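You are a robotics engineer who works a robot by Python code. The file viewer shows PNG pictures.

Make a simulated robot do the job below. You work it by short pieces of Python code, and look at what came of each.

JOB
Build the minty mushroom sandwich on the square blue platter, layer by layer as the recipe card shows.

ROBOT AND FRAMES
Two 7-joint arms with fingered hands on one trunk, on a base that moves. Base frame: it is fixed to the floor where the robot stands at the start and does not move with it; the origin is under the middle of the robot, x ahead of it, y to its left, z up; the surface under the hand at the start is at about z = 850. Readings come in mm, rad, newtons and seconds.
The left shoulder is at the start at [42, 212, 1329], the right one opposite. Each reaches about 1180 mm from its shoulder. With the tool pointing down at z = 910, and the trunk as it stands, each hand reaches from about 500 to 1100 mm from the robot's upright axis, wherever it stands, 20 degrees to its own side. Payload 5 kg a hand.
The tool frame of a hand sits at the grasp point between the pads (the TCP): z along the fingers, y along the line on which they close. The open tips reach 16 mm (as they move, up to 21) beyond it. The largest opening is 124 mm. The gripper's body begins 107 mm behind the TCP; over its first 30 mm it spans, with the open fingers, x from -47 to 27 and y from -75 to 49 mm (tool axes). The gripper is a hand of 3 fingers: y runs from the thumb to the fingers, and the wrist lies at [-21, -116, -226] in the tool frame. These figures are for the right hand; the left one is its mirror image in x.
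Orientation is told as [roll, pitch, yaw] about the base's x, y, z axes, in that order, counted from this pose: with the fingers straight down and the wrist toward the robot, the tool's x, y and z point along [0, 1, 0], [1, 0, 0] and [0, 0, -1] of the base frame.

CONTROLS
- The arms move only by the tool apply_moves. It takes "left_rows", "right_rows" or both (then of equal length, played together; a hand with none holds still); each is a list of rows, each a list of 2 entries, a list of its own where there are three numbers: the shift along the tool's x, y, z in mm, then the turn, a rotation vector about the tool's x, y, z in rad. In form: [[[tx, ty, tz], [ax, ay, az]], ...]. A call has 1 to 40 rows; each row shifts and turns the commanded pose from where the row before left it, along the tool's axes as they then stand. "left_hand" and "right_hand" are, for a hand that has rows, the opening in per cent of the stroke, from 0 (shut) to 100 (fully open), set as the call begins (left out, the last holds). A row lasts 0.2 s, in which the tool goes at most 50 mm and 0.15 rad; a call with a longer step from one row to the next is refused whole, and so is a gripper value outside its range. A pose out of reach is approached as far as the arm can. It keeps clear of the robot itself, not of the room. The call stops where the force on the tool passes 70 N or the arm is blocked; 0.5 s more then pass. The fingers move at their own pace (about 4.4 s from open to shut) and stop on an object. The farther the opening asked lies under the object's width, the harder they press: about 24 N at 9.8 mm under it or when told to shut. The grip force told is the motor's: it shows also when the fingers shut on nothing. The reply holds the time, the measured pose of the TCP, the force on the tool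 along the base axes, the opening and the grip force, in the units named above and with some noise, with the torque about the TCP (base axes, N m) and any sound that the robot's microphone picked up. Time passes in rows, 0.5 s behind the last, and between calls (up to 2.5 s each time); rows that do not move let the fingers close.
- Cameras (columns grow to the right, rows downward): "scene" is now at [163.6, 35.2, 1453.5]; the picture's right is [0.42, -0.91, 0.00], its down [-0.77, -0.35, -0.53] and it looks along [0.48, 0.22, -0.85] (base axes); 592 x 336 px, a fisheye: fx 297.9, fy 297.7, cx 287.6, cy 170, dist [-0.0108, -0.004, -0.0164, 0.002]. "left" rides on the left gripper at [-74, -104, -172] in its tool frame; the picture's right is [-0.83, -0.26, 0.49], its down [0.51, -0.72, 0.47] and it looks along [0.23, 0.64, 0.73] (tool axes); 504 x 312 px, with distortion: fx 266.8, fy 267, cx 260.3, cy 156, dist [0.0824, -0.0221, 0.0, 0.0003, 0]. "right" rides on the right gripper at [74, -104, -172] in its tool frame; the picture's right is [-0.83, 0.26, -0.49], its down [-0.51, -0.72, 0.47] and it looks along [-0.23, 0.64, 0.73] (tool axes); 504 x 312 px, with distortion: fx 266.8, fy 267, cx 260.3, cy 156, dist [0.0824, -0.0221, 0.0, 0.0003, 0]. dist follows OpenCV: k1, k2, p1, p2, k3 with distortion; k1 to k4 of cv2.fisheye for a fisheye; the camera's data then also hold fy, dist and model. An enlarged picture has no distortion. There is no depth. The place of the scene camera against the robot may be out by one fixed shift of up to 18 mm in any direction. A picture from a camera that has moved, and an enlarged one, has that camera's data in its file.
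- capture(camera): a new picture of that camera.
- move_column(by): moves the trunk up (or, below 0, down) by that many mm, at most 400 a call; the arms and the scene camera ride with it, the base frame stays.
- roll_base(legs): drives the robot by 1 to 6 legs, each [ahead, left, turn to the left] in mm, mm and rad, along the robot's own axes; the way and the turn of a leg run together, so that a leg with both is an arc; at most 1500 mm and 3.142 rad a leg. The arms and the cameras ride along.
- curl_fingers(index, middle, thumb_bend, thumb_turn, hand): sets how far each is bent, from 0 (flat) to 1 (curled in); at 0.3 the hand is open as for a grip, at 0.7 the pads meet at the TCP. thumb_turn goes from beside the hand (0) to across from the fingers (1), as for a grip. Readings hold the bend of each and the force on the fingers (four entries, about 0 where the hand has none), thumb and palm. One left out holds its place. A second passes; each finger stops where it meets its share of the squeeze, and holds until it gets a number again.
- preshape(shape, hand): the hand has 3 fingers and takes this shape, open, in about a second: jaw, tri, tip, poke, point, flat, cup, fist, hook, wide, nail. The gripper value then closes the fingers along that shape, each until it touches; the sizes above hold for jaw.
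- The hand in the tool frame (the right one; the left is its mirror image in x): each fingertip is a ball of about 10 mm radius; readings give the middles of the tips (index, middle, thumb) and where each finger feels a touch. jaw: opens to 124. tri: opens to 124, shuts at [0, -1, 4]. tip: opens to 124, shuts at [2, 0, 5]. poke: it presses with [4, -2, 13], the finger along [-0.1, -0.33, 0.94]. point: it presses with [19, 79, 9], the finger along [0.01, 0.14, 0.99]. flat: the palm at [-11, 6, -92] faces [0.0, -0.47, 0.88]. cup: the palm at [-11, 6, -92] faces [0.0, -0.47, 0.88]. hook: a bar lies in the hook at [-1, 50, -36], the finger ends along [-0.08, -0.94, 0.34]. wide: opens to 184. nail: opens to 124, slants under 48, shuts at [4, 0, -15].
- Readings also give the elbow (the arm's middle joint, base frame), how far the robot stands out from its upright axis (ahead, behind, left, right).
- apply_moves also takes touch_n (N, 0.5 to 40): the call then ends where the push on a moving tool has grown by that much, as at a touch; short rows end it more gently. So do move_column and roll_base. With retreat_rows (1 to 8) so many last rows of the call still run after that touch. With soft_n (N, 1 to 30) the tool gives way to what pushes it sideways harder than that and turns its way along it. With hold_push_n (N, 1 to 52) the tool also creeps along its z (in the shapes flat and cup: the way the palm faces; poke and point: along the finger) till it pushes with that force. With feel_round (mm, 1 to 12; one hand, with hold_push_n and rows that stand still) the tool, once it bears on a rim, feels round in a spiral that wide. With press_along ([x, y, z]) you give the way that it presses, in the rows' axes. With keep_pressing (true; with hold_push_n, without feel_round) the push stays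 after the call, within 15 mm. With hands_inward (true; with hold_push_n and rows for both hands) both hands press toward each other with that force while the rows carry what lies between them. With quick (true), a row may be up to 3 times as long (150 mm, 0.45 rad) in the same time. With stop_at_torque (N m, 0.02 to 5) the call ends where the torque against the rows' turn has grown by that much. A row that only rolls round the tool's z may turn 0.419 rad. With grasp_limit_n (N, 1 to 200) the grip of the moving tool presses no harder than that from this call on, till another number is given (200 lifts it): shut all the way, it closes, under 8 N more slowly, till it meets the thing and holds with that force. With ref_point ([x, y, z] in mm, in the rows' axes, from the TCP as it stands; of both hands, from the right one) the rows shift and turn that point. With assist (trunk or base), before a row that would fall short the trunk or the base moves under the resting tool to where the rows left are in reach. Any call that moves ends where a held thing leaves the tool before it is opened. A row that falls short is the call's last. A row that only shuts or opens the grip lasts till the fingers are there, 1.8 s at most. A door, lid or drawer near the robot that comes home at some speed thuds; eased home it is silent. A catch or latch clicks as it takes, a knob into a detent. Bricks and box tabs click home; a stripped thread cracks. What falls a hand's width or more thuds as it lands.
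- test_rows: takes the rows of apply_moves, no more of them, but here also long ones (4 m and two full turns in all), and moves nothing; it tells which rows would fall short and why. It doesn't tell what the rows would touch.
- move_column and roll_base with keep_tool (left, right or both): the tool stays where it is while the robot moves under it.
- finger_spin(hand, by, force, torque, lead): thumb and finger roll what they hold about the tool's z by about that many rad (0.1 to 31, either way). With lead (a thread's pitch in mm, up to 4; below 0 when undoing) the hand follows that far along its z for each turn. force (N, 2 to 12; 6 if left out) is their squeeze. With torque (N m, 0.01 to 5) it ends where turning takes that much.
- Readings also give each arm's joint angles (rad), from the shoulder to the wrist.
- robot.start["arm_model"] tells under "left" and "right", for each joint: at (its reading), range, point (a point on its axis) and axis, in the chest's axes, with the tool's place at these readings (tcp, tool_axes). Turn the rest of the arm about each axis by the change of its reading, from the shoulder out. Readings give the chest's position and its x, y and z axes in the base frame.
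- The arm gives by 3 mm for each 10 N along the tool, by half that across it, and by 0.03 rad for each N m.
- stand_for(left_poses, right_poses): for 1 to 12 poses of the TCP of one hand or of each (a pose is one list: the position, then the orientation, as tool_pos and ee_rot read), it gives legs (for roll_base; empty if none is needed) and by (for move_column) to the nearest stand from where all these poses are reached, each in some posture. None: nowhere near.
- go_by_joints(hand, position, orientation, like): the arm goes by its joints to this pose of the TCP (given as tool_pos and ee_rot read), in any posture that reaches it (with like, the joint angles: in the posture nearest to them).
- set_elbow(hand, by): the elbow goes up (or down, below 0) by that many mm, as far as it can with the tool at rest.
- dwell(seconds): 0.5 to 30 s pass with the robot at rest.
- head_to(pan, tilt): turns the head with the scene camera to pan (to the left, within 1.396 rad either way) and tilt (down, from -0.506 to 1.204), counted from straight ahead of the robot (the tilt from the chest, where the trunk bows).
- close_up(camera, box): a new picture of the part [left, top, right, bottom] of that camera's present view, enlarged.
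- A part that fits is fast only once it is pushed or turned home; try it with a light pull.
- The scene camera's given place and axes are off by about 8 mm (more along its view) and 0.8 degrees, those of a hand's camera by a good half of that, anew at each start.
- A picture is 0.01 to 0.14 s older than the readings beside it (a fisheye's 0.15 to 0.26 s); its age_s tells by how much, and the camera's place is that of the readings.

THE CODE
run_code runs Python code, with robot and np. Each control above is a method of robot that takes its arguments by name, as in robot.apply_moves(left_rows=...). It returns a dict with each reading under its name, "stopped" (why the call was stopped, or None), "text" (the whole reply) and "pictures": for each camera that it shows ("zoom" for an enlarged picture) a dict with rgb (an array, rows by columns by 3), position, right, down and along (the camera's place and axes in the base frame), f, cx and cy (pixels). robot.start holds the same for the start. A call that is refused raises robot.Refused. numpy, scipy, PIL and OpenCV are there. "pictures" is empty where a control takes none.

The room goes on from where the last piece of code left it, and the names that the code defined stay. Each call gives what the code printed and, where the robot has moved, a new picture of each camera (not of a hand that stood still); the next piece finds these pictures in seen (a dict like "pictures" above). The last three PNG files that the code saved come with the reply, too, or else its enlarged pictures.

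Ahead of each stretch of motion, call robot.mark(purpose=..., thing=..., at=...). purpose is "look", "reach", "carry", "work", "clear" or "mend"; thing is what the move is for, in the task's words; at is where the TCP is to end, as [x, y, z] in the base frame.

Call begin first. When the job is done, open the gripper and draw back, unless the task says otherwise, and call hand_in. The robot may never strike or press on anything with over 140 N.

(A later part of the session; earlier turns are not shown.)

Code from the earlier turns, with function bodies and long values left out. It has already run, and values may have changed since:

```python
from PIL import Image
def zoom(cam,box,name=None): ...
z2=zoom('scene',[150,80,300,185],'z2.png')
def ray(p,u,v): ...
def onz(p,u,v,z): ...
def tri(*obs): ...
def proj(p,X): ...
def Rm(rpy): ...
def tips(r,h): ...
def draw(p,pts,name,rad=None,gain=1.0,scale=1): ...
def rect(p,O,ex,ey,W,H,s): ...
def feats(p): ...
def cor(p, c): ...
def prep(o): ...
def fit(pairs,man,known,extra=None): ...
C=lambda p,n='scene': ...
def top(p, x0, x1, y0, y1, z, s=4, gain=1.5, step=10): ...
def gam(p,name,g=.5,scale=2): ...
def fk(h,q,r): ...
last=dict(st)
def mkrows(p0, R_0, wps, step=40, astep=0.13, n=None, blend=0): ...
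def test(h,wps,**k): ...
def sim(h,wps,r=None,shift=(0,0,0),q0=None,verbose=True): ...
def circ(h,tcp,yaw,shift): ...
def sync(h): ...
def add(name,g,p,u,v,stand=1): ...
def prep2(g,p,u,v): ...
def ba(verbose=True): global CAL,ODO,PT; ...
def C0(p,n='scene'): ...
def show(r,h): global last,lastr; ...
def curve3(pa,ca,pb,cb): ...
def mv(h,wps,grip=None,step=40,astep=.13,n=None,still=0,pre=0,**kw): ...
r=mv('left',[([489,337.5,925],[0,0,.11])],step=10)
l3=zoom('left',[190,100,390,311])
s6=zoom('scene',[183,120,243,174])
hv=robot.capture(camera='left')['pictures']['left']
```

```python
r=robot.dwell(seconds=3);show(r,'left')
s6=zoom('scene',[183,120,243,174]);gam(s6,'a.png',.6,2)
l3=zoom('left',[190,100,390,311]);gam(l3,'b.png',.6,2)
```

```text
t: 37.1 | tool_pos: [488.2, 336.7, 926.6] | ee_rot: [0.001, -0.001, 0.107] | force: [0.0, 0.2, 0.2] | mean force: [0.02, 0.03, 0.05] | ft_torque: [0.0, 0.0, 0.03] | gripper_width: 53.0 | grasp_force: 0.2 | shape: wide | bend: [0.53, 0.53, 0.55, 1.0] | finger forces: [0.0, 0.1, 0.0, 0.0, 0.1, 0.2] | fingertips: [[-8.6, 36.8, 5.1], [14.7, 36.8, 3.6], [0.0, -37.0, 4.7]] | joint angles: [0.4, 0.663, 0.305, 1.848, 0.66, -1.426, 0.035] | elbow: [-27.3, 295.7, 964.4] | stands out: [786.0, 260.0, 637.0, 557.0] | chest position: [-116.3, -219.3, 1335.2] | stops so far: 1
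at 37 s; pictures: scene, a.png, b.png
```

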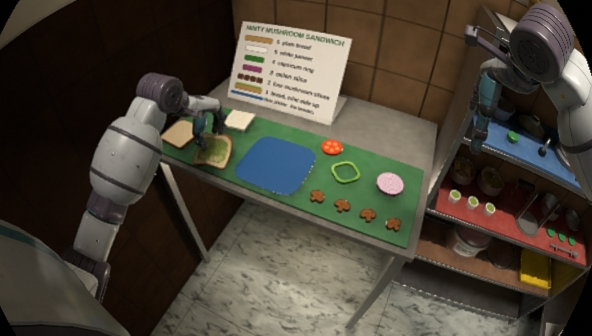

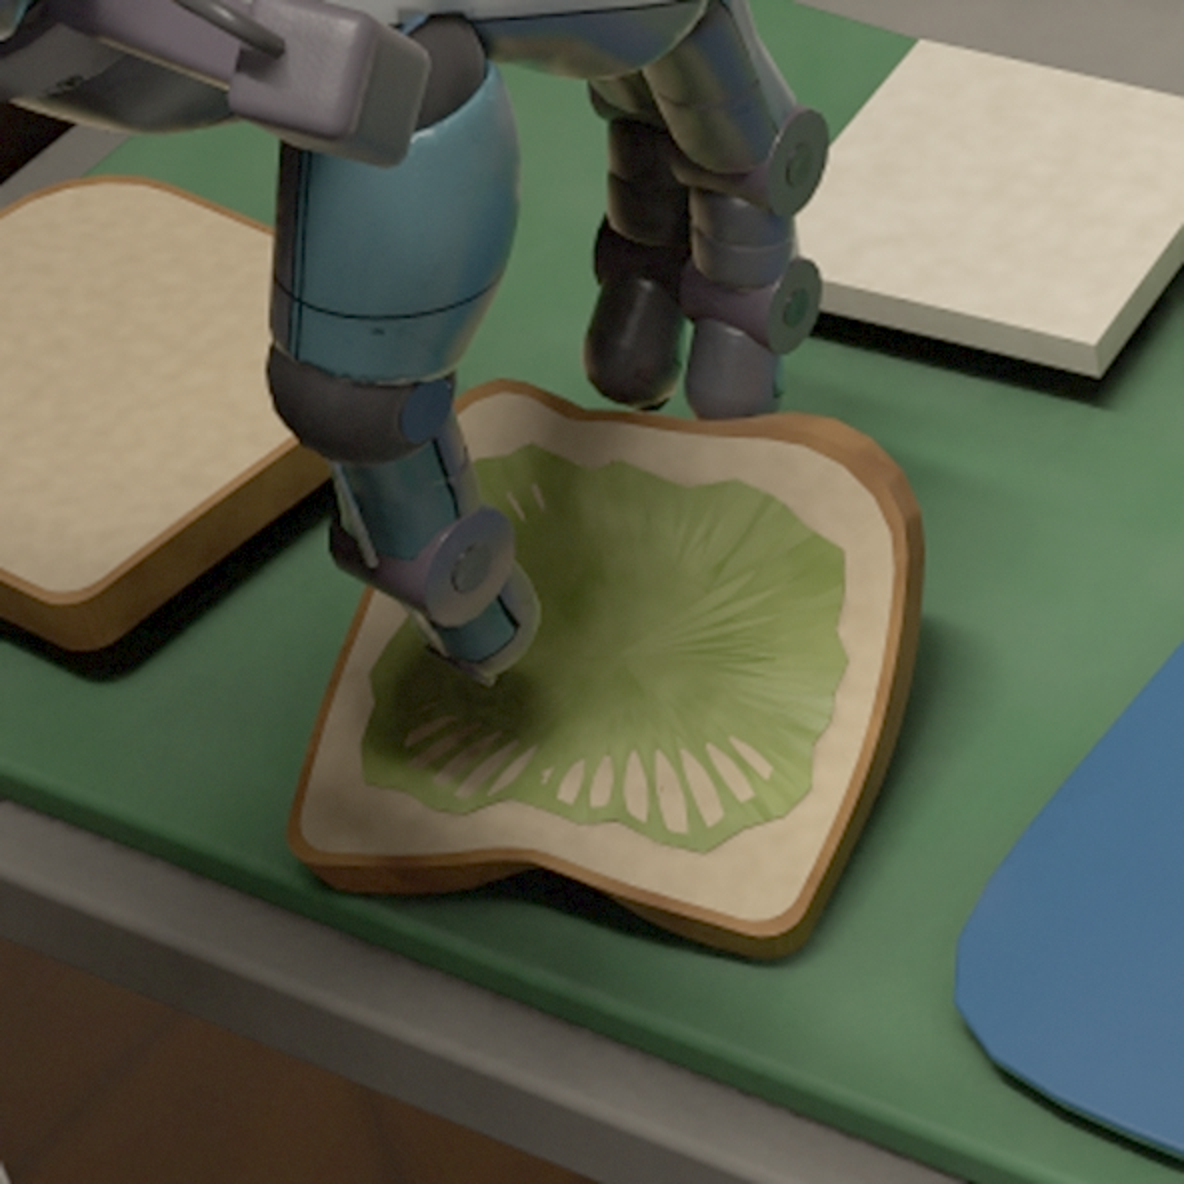

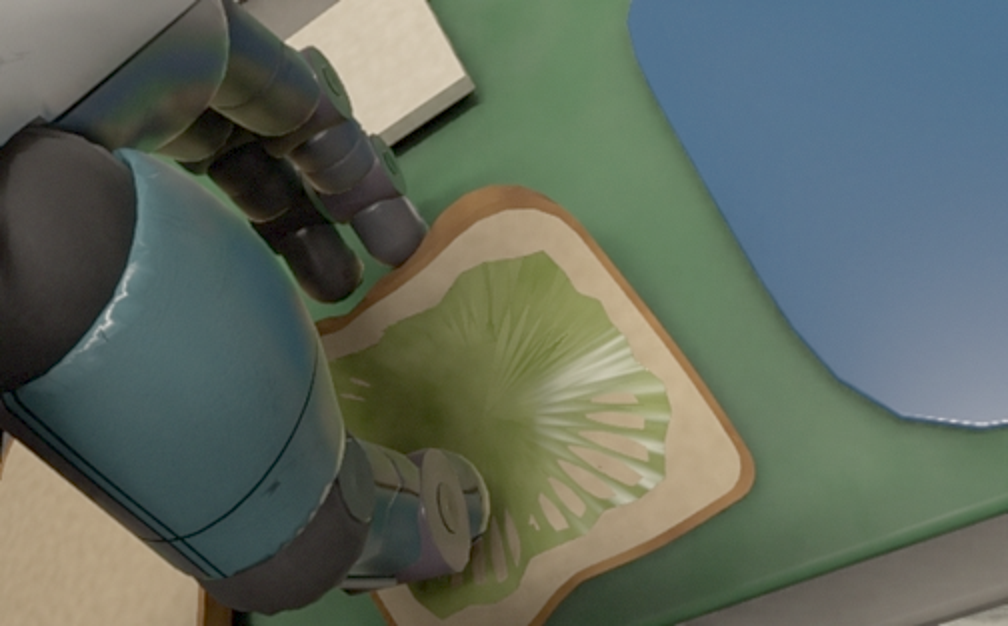

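```python
a,b=C(s6,'scene1'),C(l3,'left')
for n,p,q in(('A',(843,549),(543,251)),('B',(705,851),(660,494)),('cen',(617,660),(487,415)),('far1',(750,482),(460,268)),('far2',(612,461),(385,329)),('PIP',(795,160),(328,70)),('DIP',(793,305),(390,152))):
    X,e=tri((a,p[0]/2,p[1]/2),(b,q[0]/2,q[1]/2));print(n,X,round(e[0],1),Rm(last['left_ee_rot']).T@(X-last['left_tool_pos']))
def rpy(yaw,pitch,roll=0): return [roll,pitch,yaw]
def tcp_for(pt,local,o): return (np.array(pt,float)-Rm(o)@np.array(local,float)).tolist()
fm=[3,36.8,4.5]
for ph in(.7,.9,1.05):
    test('left',[(tcp_for([524,343.5,921],fm,[0,ph*k,.107]),[0,ph*k,.107]) for k in(.5,1)]+[(tcp_for([505,341,897],fm,[0,ph,.107]),[0,ph,.107]),([500,341,990],[0,ph,.107]),([540,154,980],[0,ph,.04]),([575,154,890],[0,ph,.04])])
```

```text
A [508.  296.7 911.5] 1.2 [-41.9  15.4  15. ]
B [448.2 291.6 885.1] 3.2 [-40.6 -44.6  41.4]
cen [476.5 329.7 894.5] 0.6 [ -5.7 -12.4  32. ]
far1 [509.6 318.9 918. ] 1.2 [-20.   19.4   8.6]
far2 [498.1 342.  922.8] 1.1 [ 4.2 10.5  3.8]
PIP [542.1 320.5 973.3] 0.3 [-21.8  51.9 -46.6]
DIP [535.4 322.  942.9] 0.2 [-19.7  45.4 -16.3]
every row is in reach
left fingertips at the last pose, as now bent (base frame): [[600.0, 147.0, 863.0], [600.0, 170.0, 863.0], [544.0, 153.0, 911.0]]
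every row is in reach
left fingertips at the last pose, as now bent (base frame): [[594.0, 147.0, 859.0], [594.0, 170.0, 859.0], [549.0, 153.0, 917.0]]
every row is in reach
left fingertips at the last pose, as now bent (base frame): [[589.0, 147.0, 857.0], [589.0, 170.0, 856.0], [553.0, 154.0, 920.0]]
at 37 s; pictures: scene
```

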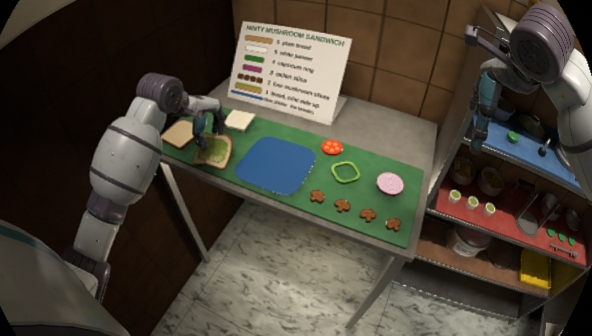

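```python
robot.mark(purpose='mend',thing='bread with mint: take it by its raised edge',at=[497,340,910])
wps=[]
for k in np.linspace(0,1,8)[1:]:
    o=[0,.9*k,.107];pt=np.array([524.5,343.6,921.8])+np.array([-5,-2,-18])*k**1.5
    wps.append((tcp_for(pt,fm,o),o))
r=mv('left',wps,astep=.135)
print(tips(last,'left'))
s6=zoom('scene',[183,114,249,174]);gam(s6,'a.png',.6,2)
l3=zoom('left',[170,100,390,311]);gam(l3,'b.png',.6,2)
```

```text
t: 39.1 | tool_pos: [499.8, 337.2, 936.1] | ee_rot: [0.001, 0.901, 0.105] | force: [-0.5, 0.2, 0.2] | ft_torque: [-0.02, 0.01, -0.05] | gripper_width: 53.4 | grasp_force: 0.0 | shape: wide | bend: [0.53, 0.53, 0.55, 1.0] | finger forces: [0.0, 0.0, 0.1, 0.0, 0.1, 0.0] | fingertips: [[-8.6, 36.8, 5.1], [14.7, 36.8, 3.6], [0.0, -37.0, 4.7]] | joint angles: [1.077, 0.803, -0.424, 1.145, 0.897, -2.012, 0.075] | elbow: [166.5, 327.2, 1106.7] | stands out: [790.0, 260.0, 660.0, 557.0] | chest position: [-119.4, -218.4, 1335.1] | stops so far: 1
[[519.4 330.6 904.1]
 [518.2 353.9 905. ]
 [473.3 334.4 962.2]]
at 39 s; pictures: scene, left, a.png, b.png
```

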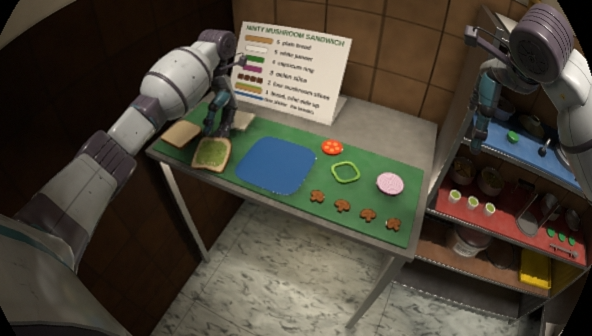

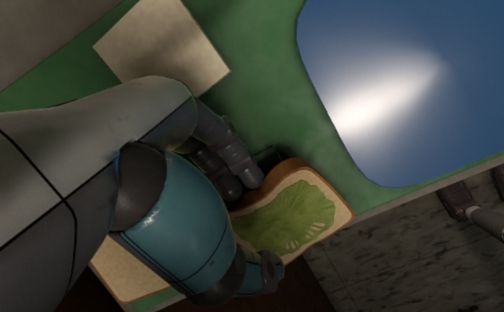

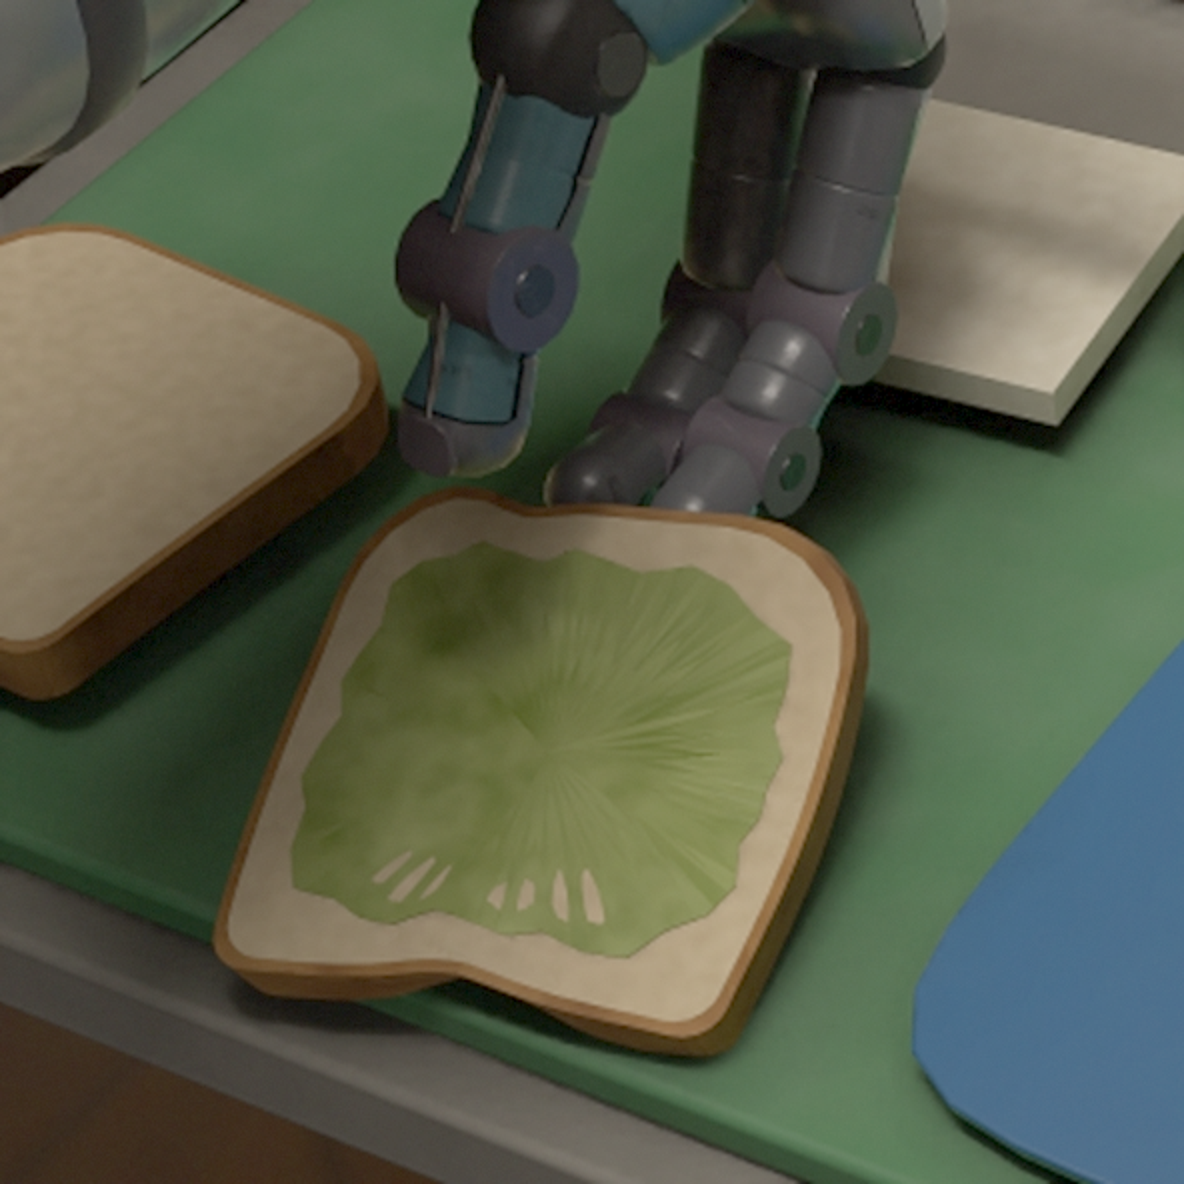

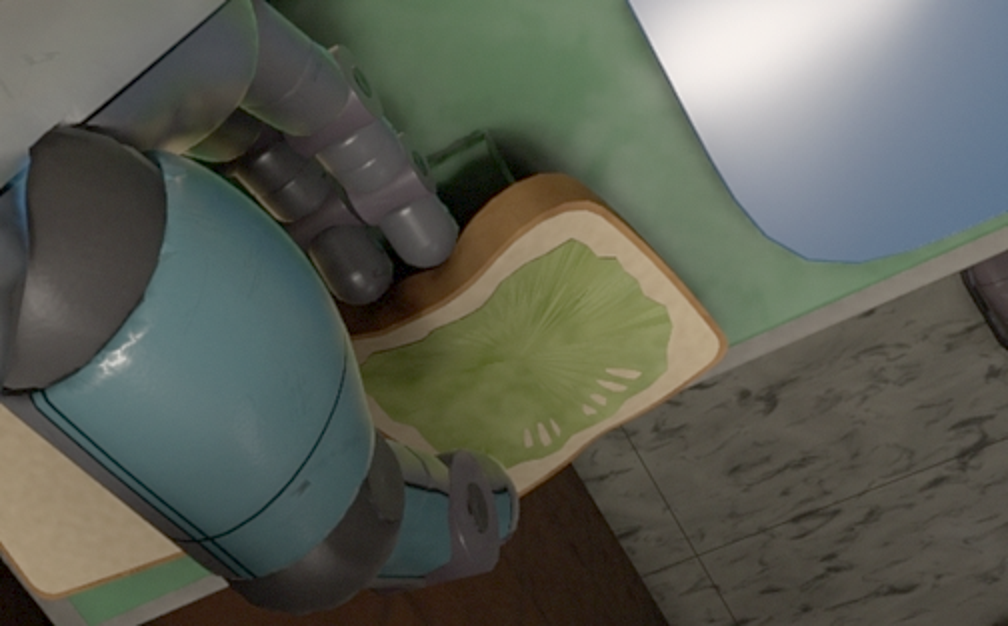

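```python
a,b=C(s6,'scene1'),C(l3,'left')
for n,p,q in(('A',(791,646),(573,239)),('B',(630,956),(671,320)),('cen',(548,750),(512,350)),('far1',(693,567),(505,280)),('far2',(570,550),(428,336)),('stripe',(600,922),(640,373)),('stripe2',(586,868),(606,371))):
    X,e=tri((a,p[0]/2,p[1]/2),(b,q[0]/2,q[1]/2));print(n,X,round(e[0],1))
print('riser',onz(b,484/2,131/2,874),onz(b,484/2,131/2,861))
l4=zoom('left',[210,130,330,225]);gam(l4,'b.png',.5,2)
draw(C(l4,'left'),list(tips(last,'left')),'a.png',10,2.5,2)
draw(a,list(tips(last,'left')),'c.png',10,1.6,1)
```

```text
A [501.6 295.  906.1] 0.2
B [445.9 287.8 873.3] 7.1
cen [469.  330.7 889.4] 0.6
far1 [502.  315.8 916.9] 0.3
far2 [495.7 342.3 915.4] 0.9
stripe [441.8 298.  882.8] 0.4
stripe2 [449.1 306.8 886.6] 0.1
riser [534.3 309.  874. ] [531.9 311.1 861. ]
at 39 s; pictures: b.png, a.png, c.png
```

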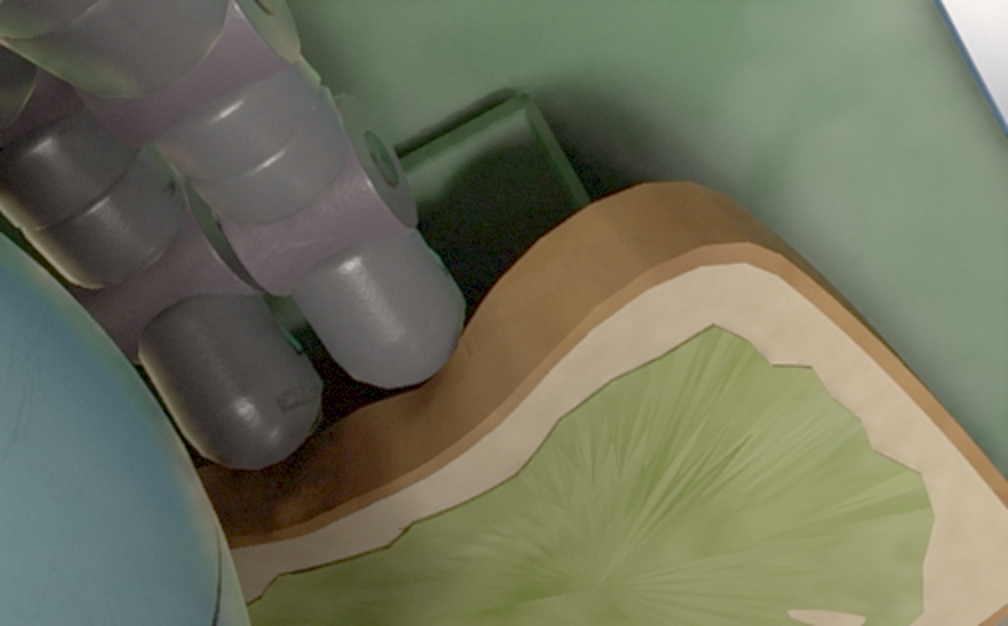

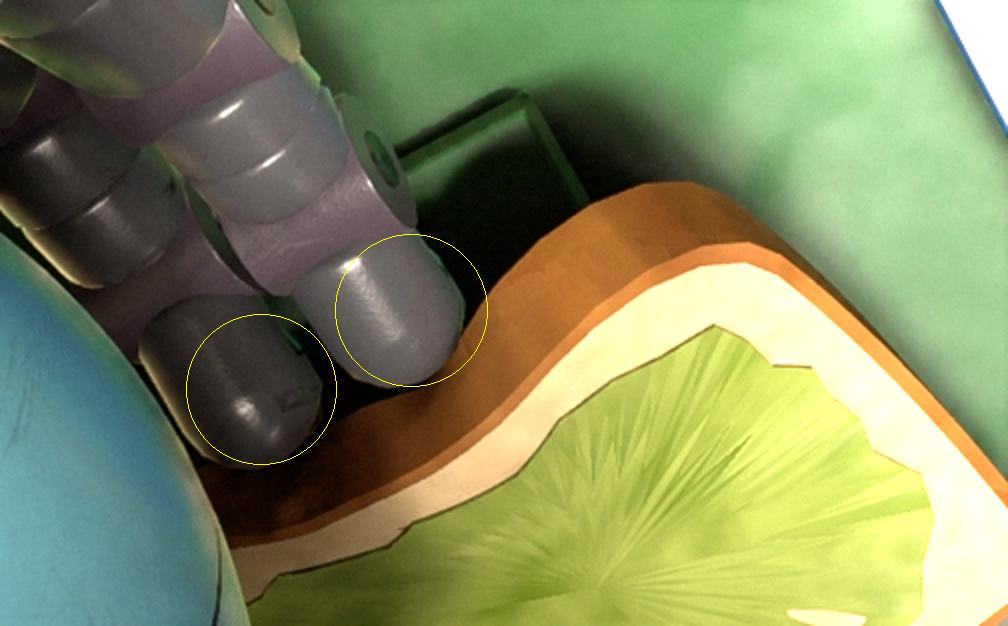

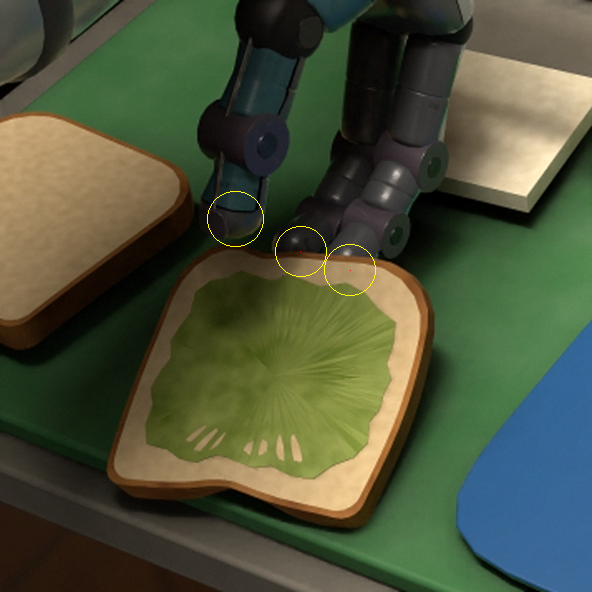

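```python
o=[0,.9,.107];o2=[0,.9,.2]
r=mv('left',[(tcp_for([518,341,888],fm,o),o,16),(tcp_for([492,337.5,886],fm,o2),o2,27)],n=2)
print(tips(last,'left'))
s6=zoom('scene',[183,114,249,174]);gam(s6,'a.png',.6,2)
l3=zoom('left',[170,100,390,311]);gam(l3,'b.png',.6,2)
```

```text
t: 40.0 | tool_pos: [471.1, 331.3, 919.5] | ee_rot: [0.007, 0.894, 0.204] | force: [0.6, -0.3, 4.1] | ft_torque: [0.07, -0.22, -0.01] | gripper_width: 53.3 | grasp_force: 0.0 | shape: wide | bend: [0.53, 0.54, 0.54, 1.0] | finger forces: [0.0, 3.3, 0.0, 0.0, 0.1, 0.0] | fingertips: [[-8.6, 36.8, 5.1], [16.3, 34.8, 3.9], [-0.2, -36.7, 3.4]] | touch: [-, [15.5, 60.0, -1.3], -] | joint angles: [1.03, 0.918, -0.538, 1.251, 1.086, -1.922, 0.262] | elbow: [125.8, 362.5, 1121.6] | stands out: [784.0, 260.0, 680.0, 557.0] | chest position: [-118.9, -218.1, 1333.9] | stops so far: 1
[[491.5 326.8 887.6]
 [486.2 351.1 890. ]
 [446.  325.9 946. ]]
at 40 s; pictures: scene, left, a.png, b.png
```

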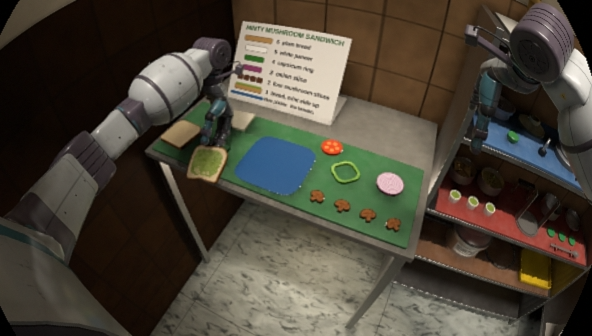

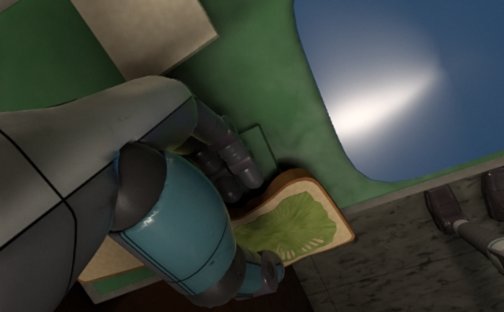

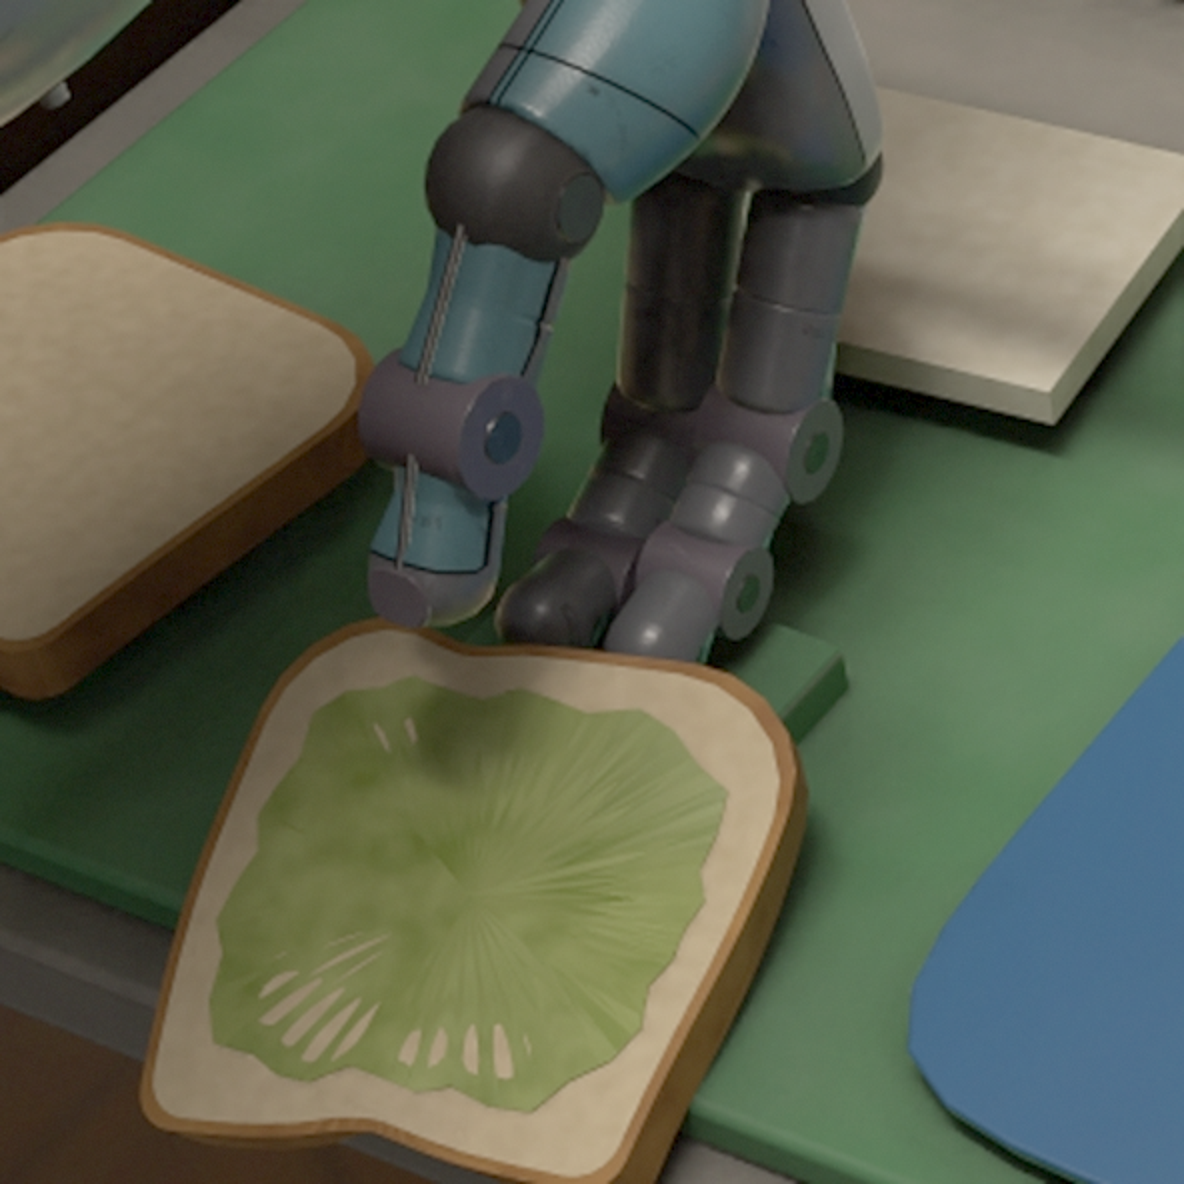

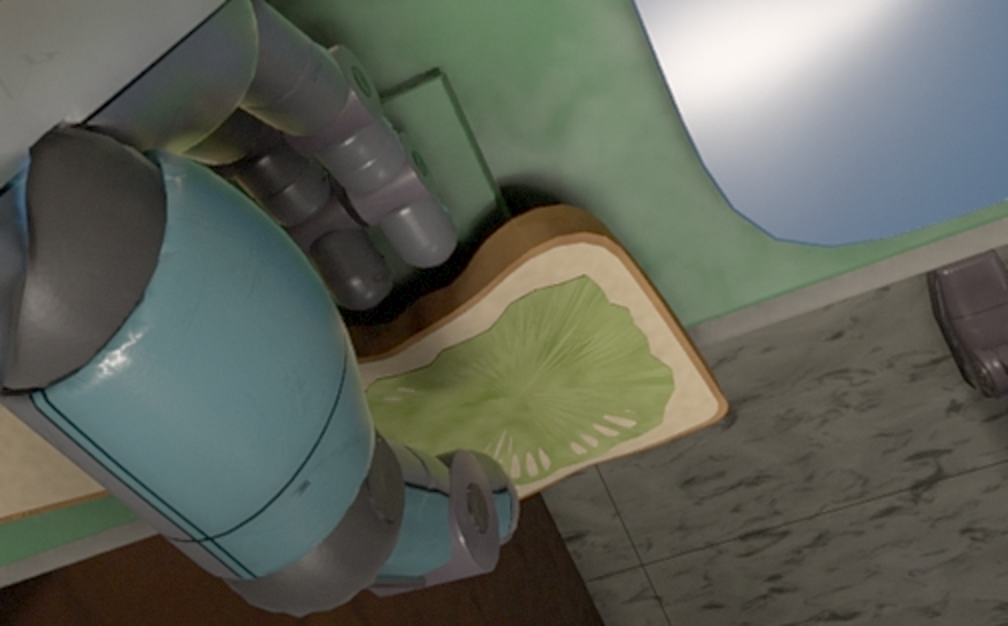

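```python
a,b=C(s6,'scene1'),C(l3,'left')
for n,p,q in(('A',(725,790),(583,274)),('B',(530,1110),(674,408)),('cen',(470,893),(518,390)),('far1',(640,710),(518,303)),('far2',(515,690),(435,345)),('stripe',(505,1075),(635,424)),('stripe2',(498,1025),(608,415))):
    X,e=tri((a,p[0]/2,p[1]/2),(b,q[0]/2,q[1]/2));print(n,X,round(e[0],1))
print('riser',tri((a,843/2,655/2),(b,439/2,68/2)),onz(a,847/2,688/2,861))
print('touch',np.array(last['left_tool_pos'])+Rm(last['left_ee_rot'])@[15.5,60,-1.3])
s7=zoom('scene',[175,132,241,196]);gam(s7,'a.png',.6,2)
top(C(s7,'scene1'),350,510,230,390,872,5).save('b.png')
top(C0(z2),350,510,230,390,853,5).save('c.png')
```

```text
A [470.6 289.3 896.6] 0.6
B [405.4 283.2 872.5] 3.7
cen [434.9 322.6 884.1] 0.7
far1 [472.3 307.6 907.4] 0.0
far2 [467.  333.9 905.2] 0.2
stripe [407.4 293.8 875.3] 0.7
stripe2 [414.7 300.5 878.3] 0.9
riser (array([533.8, 311.4, 870.1]), [1.1391041228555194, 1.1391041228554735]) [533.1 313.  861. ]
touch [505.8 354.3 873.6]
at 40 s; pictures: a.png, b.png, c.png
```

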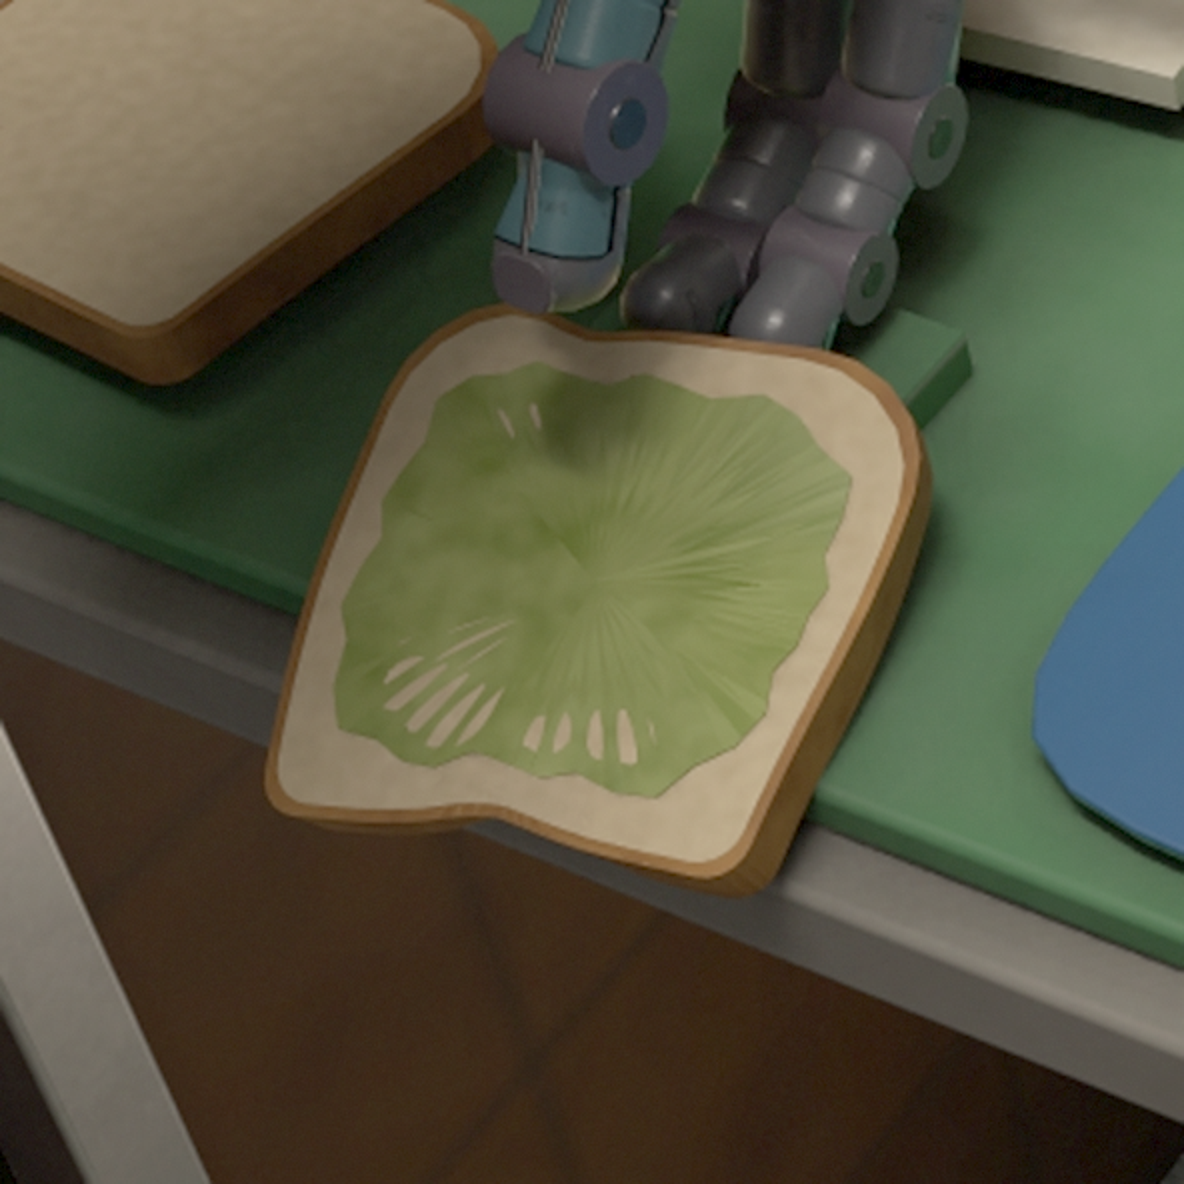

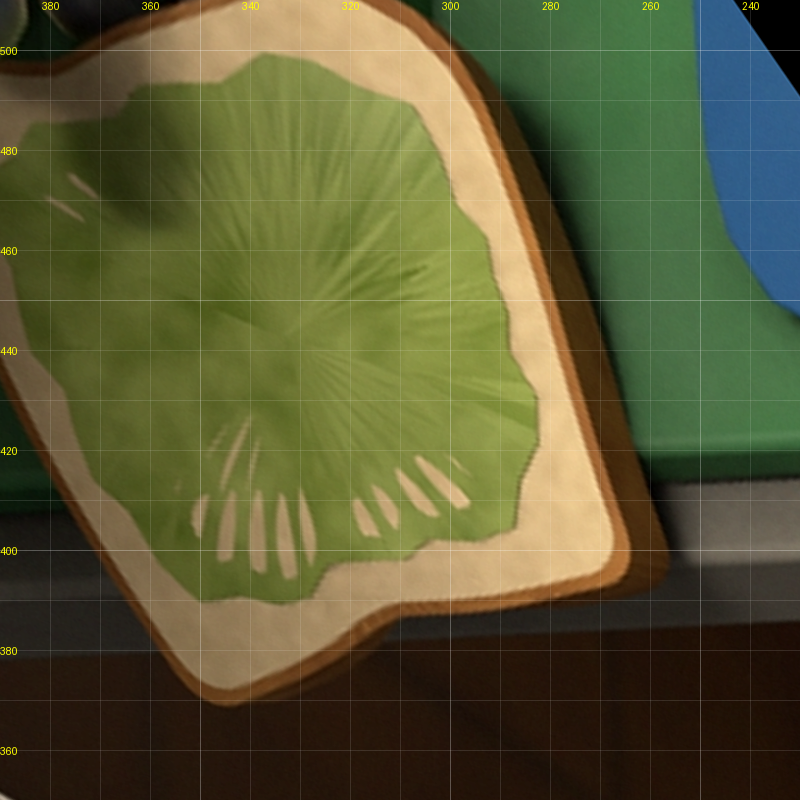

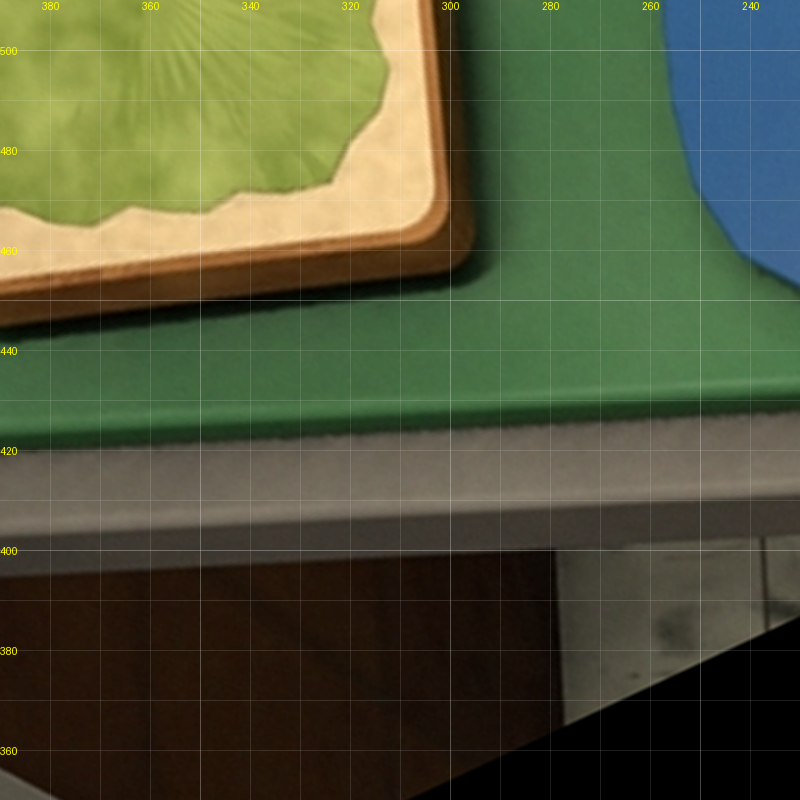

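```python
robot.mark(purpose='mend',thing='bread with mint: steady it with the thumb and pinch its far edge',at=[475,331,889])
wps=[]
for k in np.linspace(0,1,9)[1:]:
    o=[0,.9-.93*k,.2+.03*k];pt=np.array([490,338,889.5])+np.array([21,3.5,-3.5])*k
    wps.append((tcp_for(pt,fm,o),o))
r=mv('left',wps,n=8)
print(tips(last,'left'))
s6=zoom('scene',[175,126,247,192]);gam(s6,'a.png',.6,2)
l3=zoom('left',[170,100,390,311]);gam(l3,'b.png',.6,2)
```

```text
t: 42.2 | tool_pos: [475.3, 330.7, 890.4] | ee_rot: [-0.001, -0.024, 0.234] | force: [-0.5, 0.2, -0.1] | ft_torque: [0.03, 0.01, -0.03] | gripper_width: 54.7 | grasp_force: 0.1 | shape: wide | bend: [0.53, 0.53, 0.52, 1.0] | finger forces: [0.0, 0.0, 0.0, 0.1, 0.0, 0.0] | fingertips: [[-8.6, 36.8, 5.1], [15.4, 37.5, 4.3], [1.1, -37.8, 3.2]] | joint angles: [0.269, 1.276, -0.209, 1.888, 0.752, -0.916, 0.785] | elbow: [-67.7, 446.8, 1181.7] | stands out: [786.0, 260.0, 754.0, 557.0] | chest position: [-116.4, -218.7, 1335.2] | stops so far: 1
[[513.2 330.9 886.2]
 [508.3 354.4 887. ]
 [438.4 323.  886.3]]
at 42 s; pictures: scene, left, a.png, b.png
```

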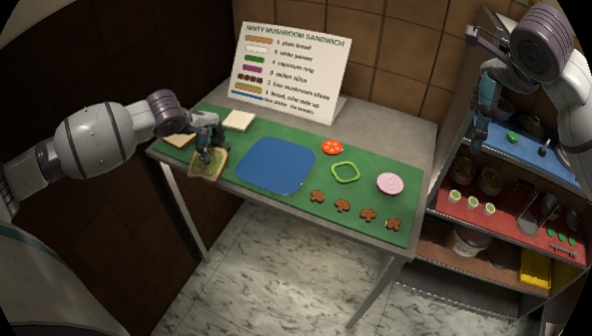

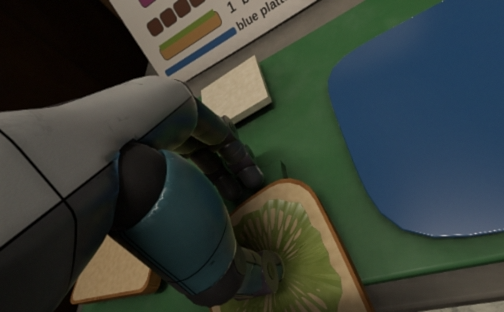

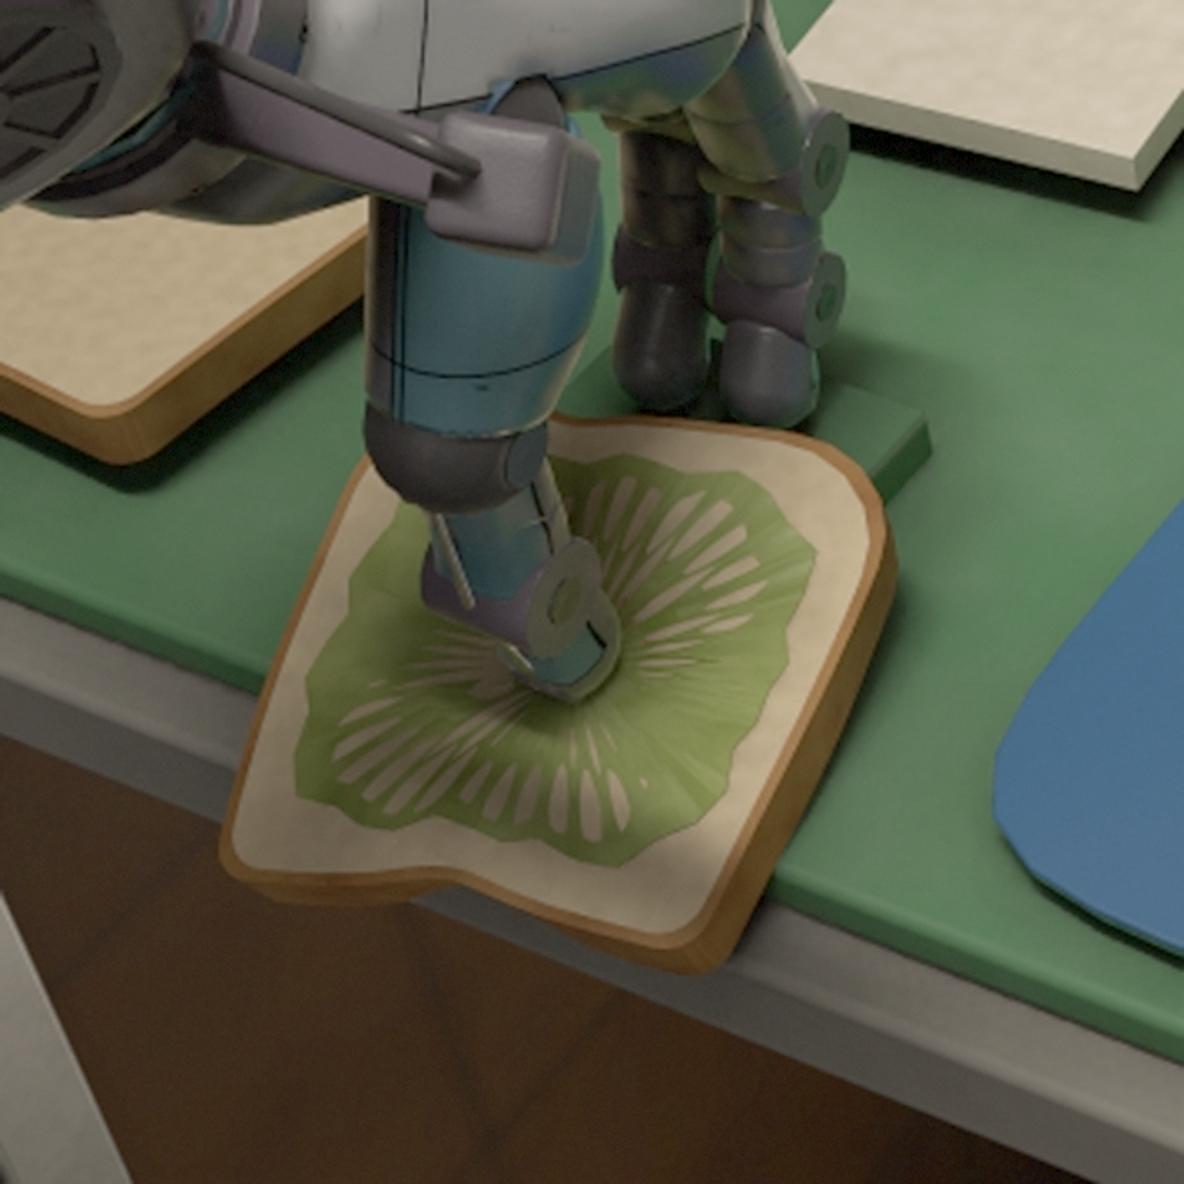

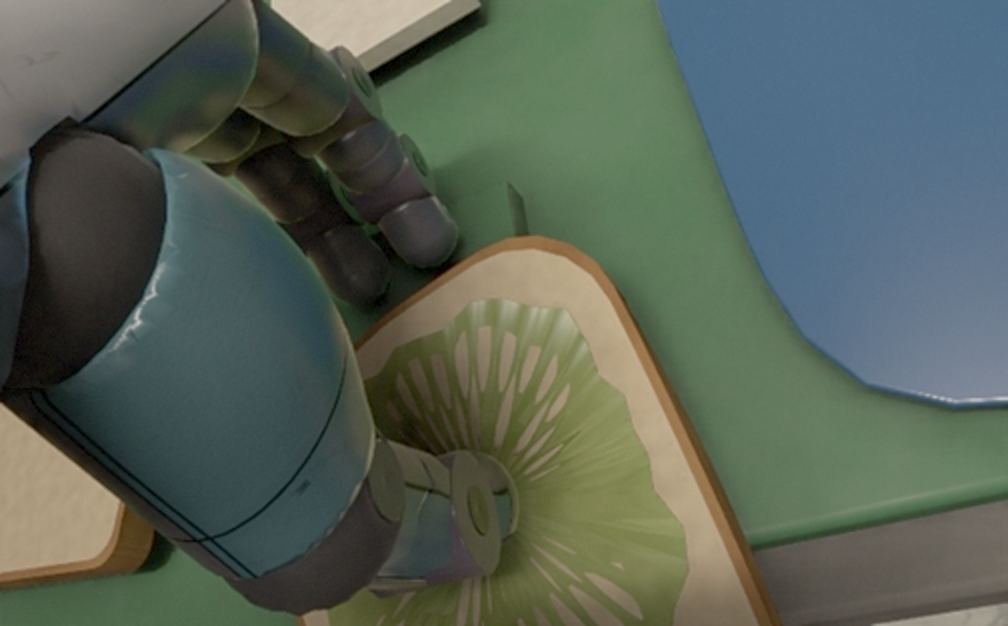

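```python
a,b=C(s6,'scene1'),C(l3,'left')
for n,p,q in(('A',(818,552),(566,307)),('far1',(738,471),(473,301)),('far2',(625,454),(393,350)),('st1',(700,492),(486,325)),('st2',(728,501),(513,333)),('st3',(745,528),(537,347))):
    X,e=tri((a,p[0]/2,p[1]/2),(b,q[0]/2,q[1]/2));print(n,X,round(e[0],1))
curve3(b,np.array([(520,237),(470,260),(430,283),(395,307),(365,335)])/2,a,np.array([(880,500),(850,455),(800,432),(740,422),(680,417),(620,417),(560,415)])/2)
```

```text
A [476.7 292.1 890. ] 1.4
far1 [480.5 312.3 898.8] 1.5
far2 [471.6 332.3 902.4] 2.0
st1 [465.2 304.2 911. ] 0.4
st2 [461.  295.3 915.3] 1.2
st3 [459.  291.5 911.5] 1.9
[520. 237.] [([521.0, 316.0, 856.0], np.float64(0.6)), ([475.0, 288.0, 925.0], np.float64(0.0))]
[470. 260.] [([478.0, 303.0, 918.0], np.float64(0.0))]
[430. 283.] [([479.0, 317.0, 912.0], np.float64(0.0))]
[395. 307.] [([479.0, 330.0, 907.0], np.float64(0.0))]
[365. 335.] [([473.0, 338.0, 909.0], np.float64(0.1))]
at 42 s; pictures: none, as the robot has not moved
```

```python
o=[0,.03,.234]
r=mv('left',[(tcp_for([441,323.5,887.5],[0,-23,3.5],o),o)],grip=16,n=3,grasp_limit_n=9)
print(tips(last,'left'))
s6=zoom('scene',[175,126,247,192]);gam(s6,'a.png',.6,2)
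l3=zoom('left',[170,100,390,311]);gam(l3,'b.png',.6,2)
```

```text
t: 43.3 | tool_pos: [463.2, 329.9, 890.8] | ee_rot: [0.002, 0.026, 0.233] | force: [1.3, 0.3, -0.3] | ft_torque: [0.0, 0.0, 0.0] | gripper_width: 33.6 | grasp_force: 5.3 | shape: wide | bend: [0.59, 0.6, 0.59, 1.0] | finger forces: [0.7, 0.1, 0.0, 0.0, 0.0, 0.0] | fingertips: [[-8.0, 26.3, 5.2], [17.1, 25.3, 5.3], [-0.1, -26.9, 4.3]] | touch: [[-12.7, 27.2, 16.0], -, -] | joint angles: [0.272, 1.297, -0.215, 1.894, 0.81, -0.949, 0.768] | elbow: [-67.2, 450.4, 1194.0] | stands out: [786.0, 260.0, 756.0, 557.0] | chest position: [-116.7, -218.7, 1335.3] | stops so far: 1
[[490.5 328.2 884.9]
 [483.7 352.4 884.9]
 [436.9 323.6 887.2]]
at 43 s; pictures: scene, left, a.png, b.png
```

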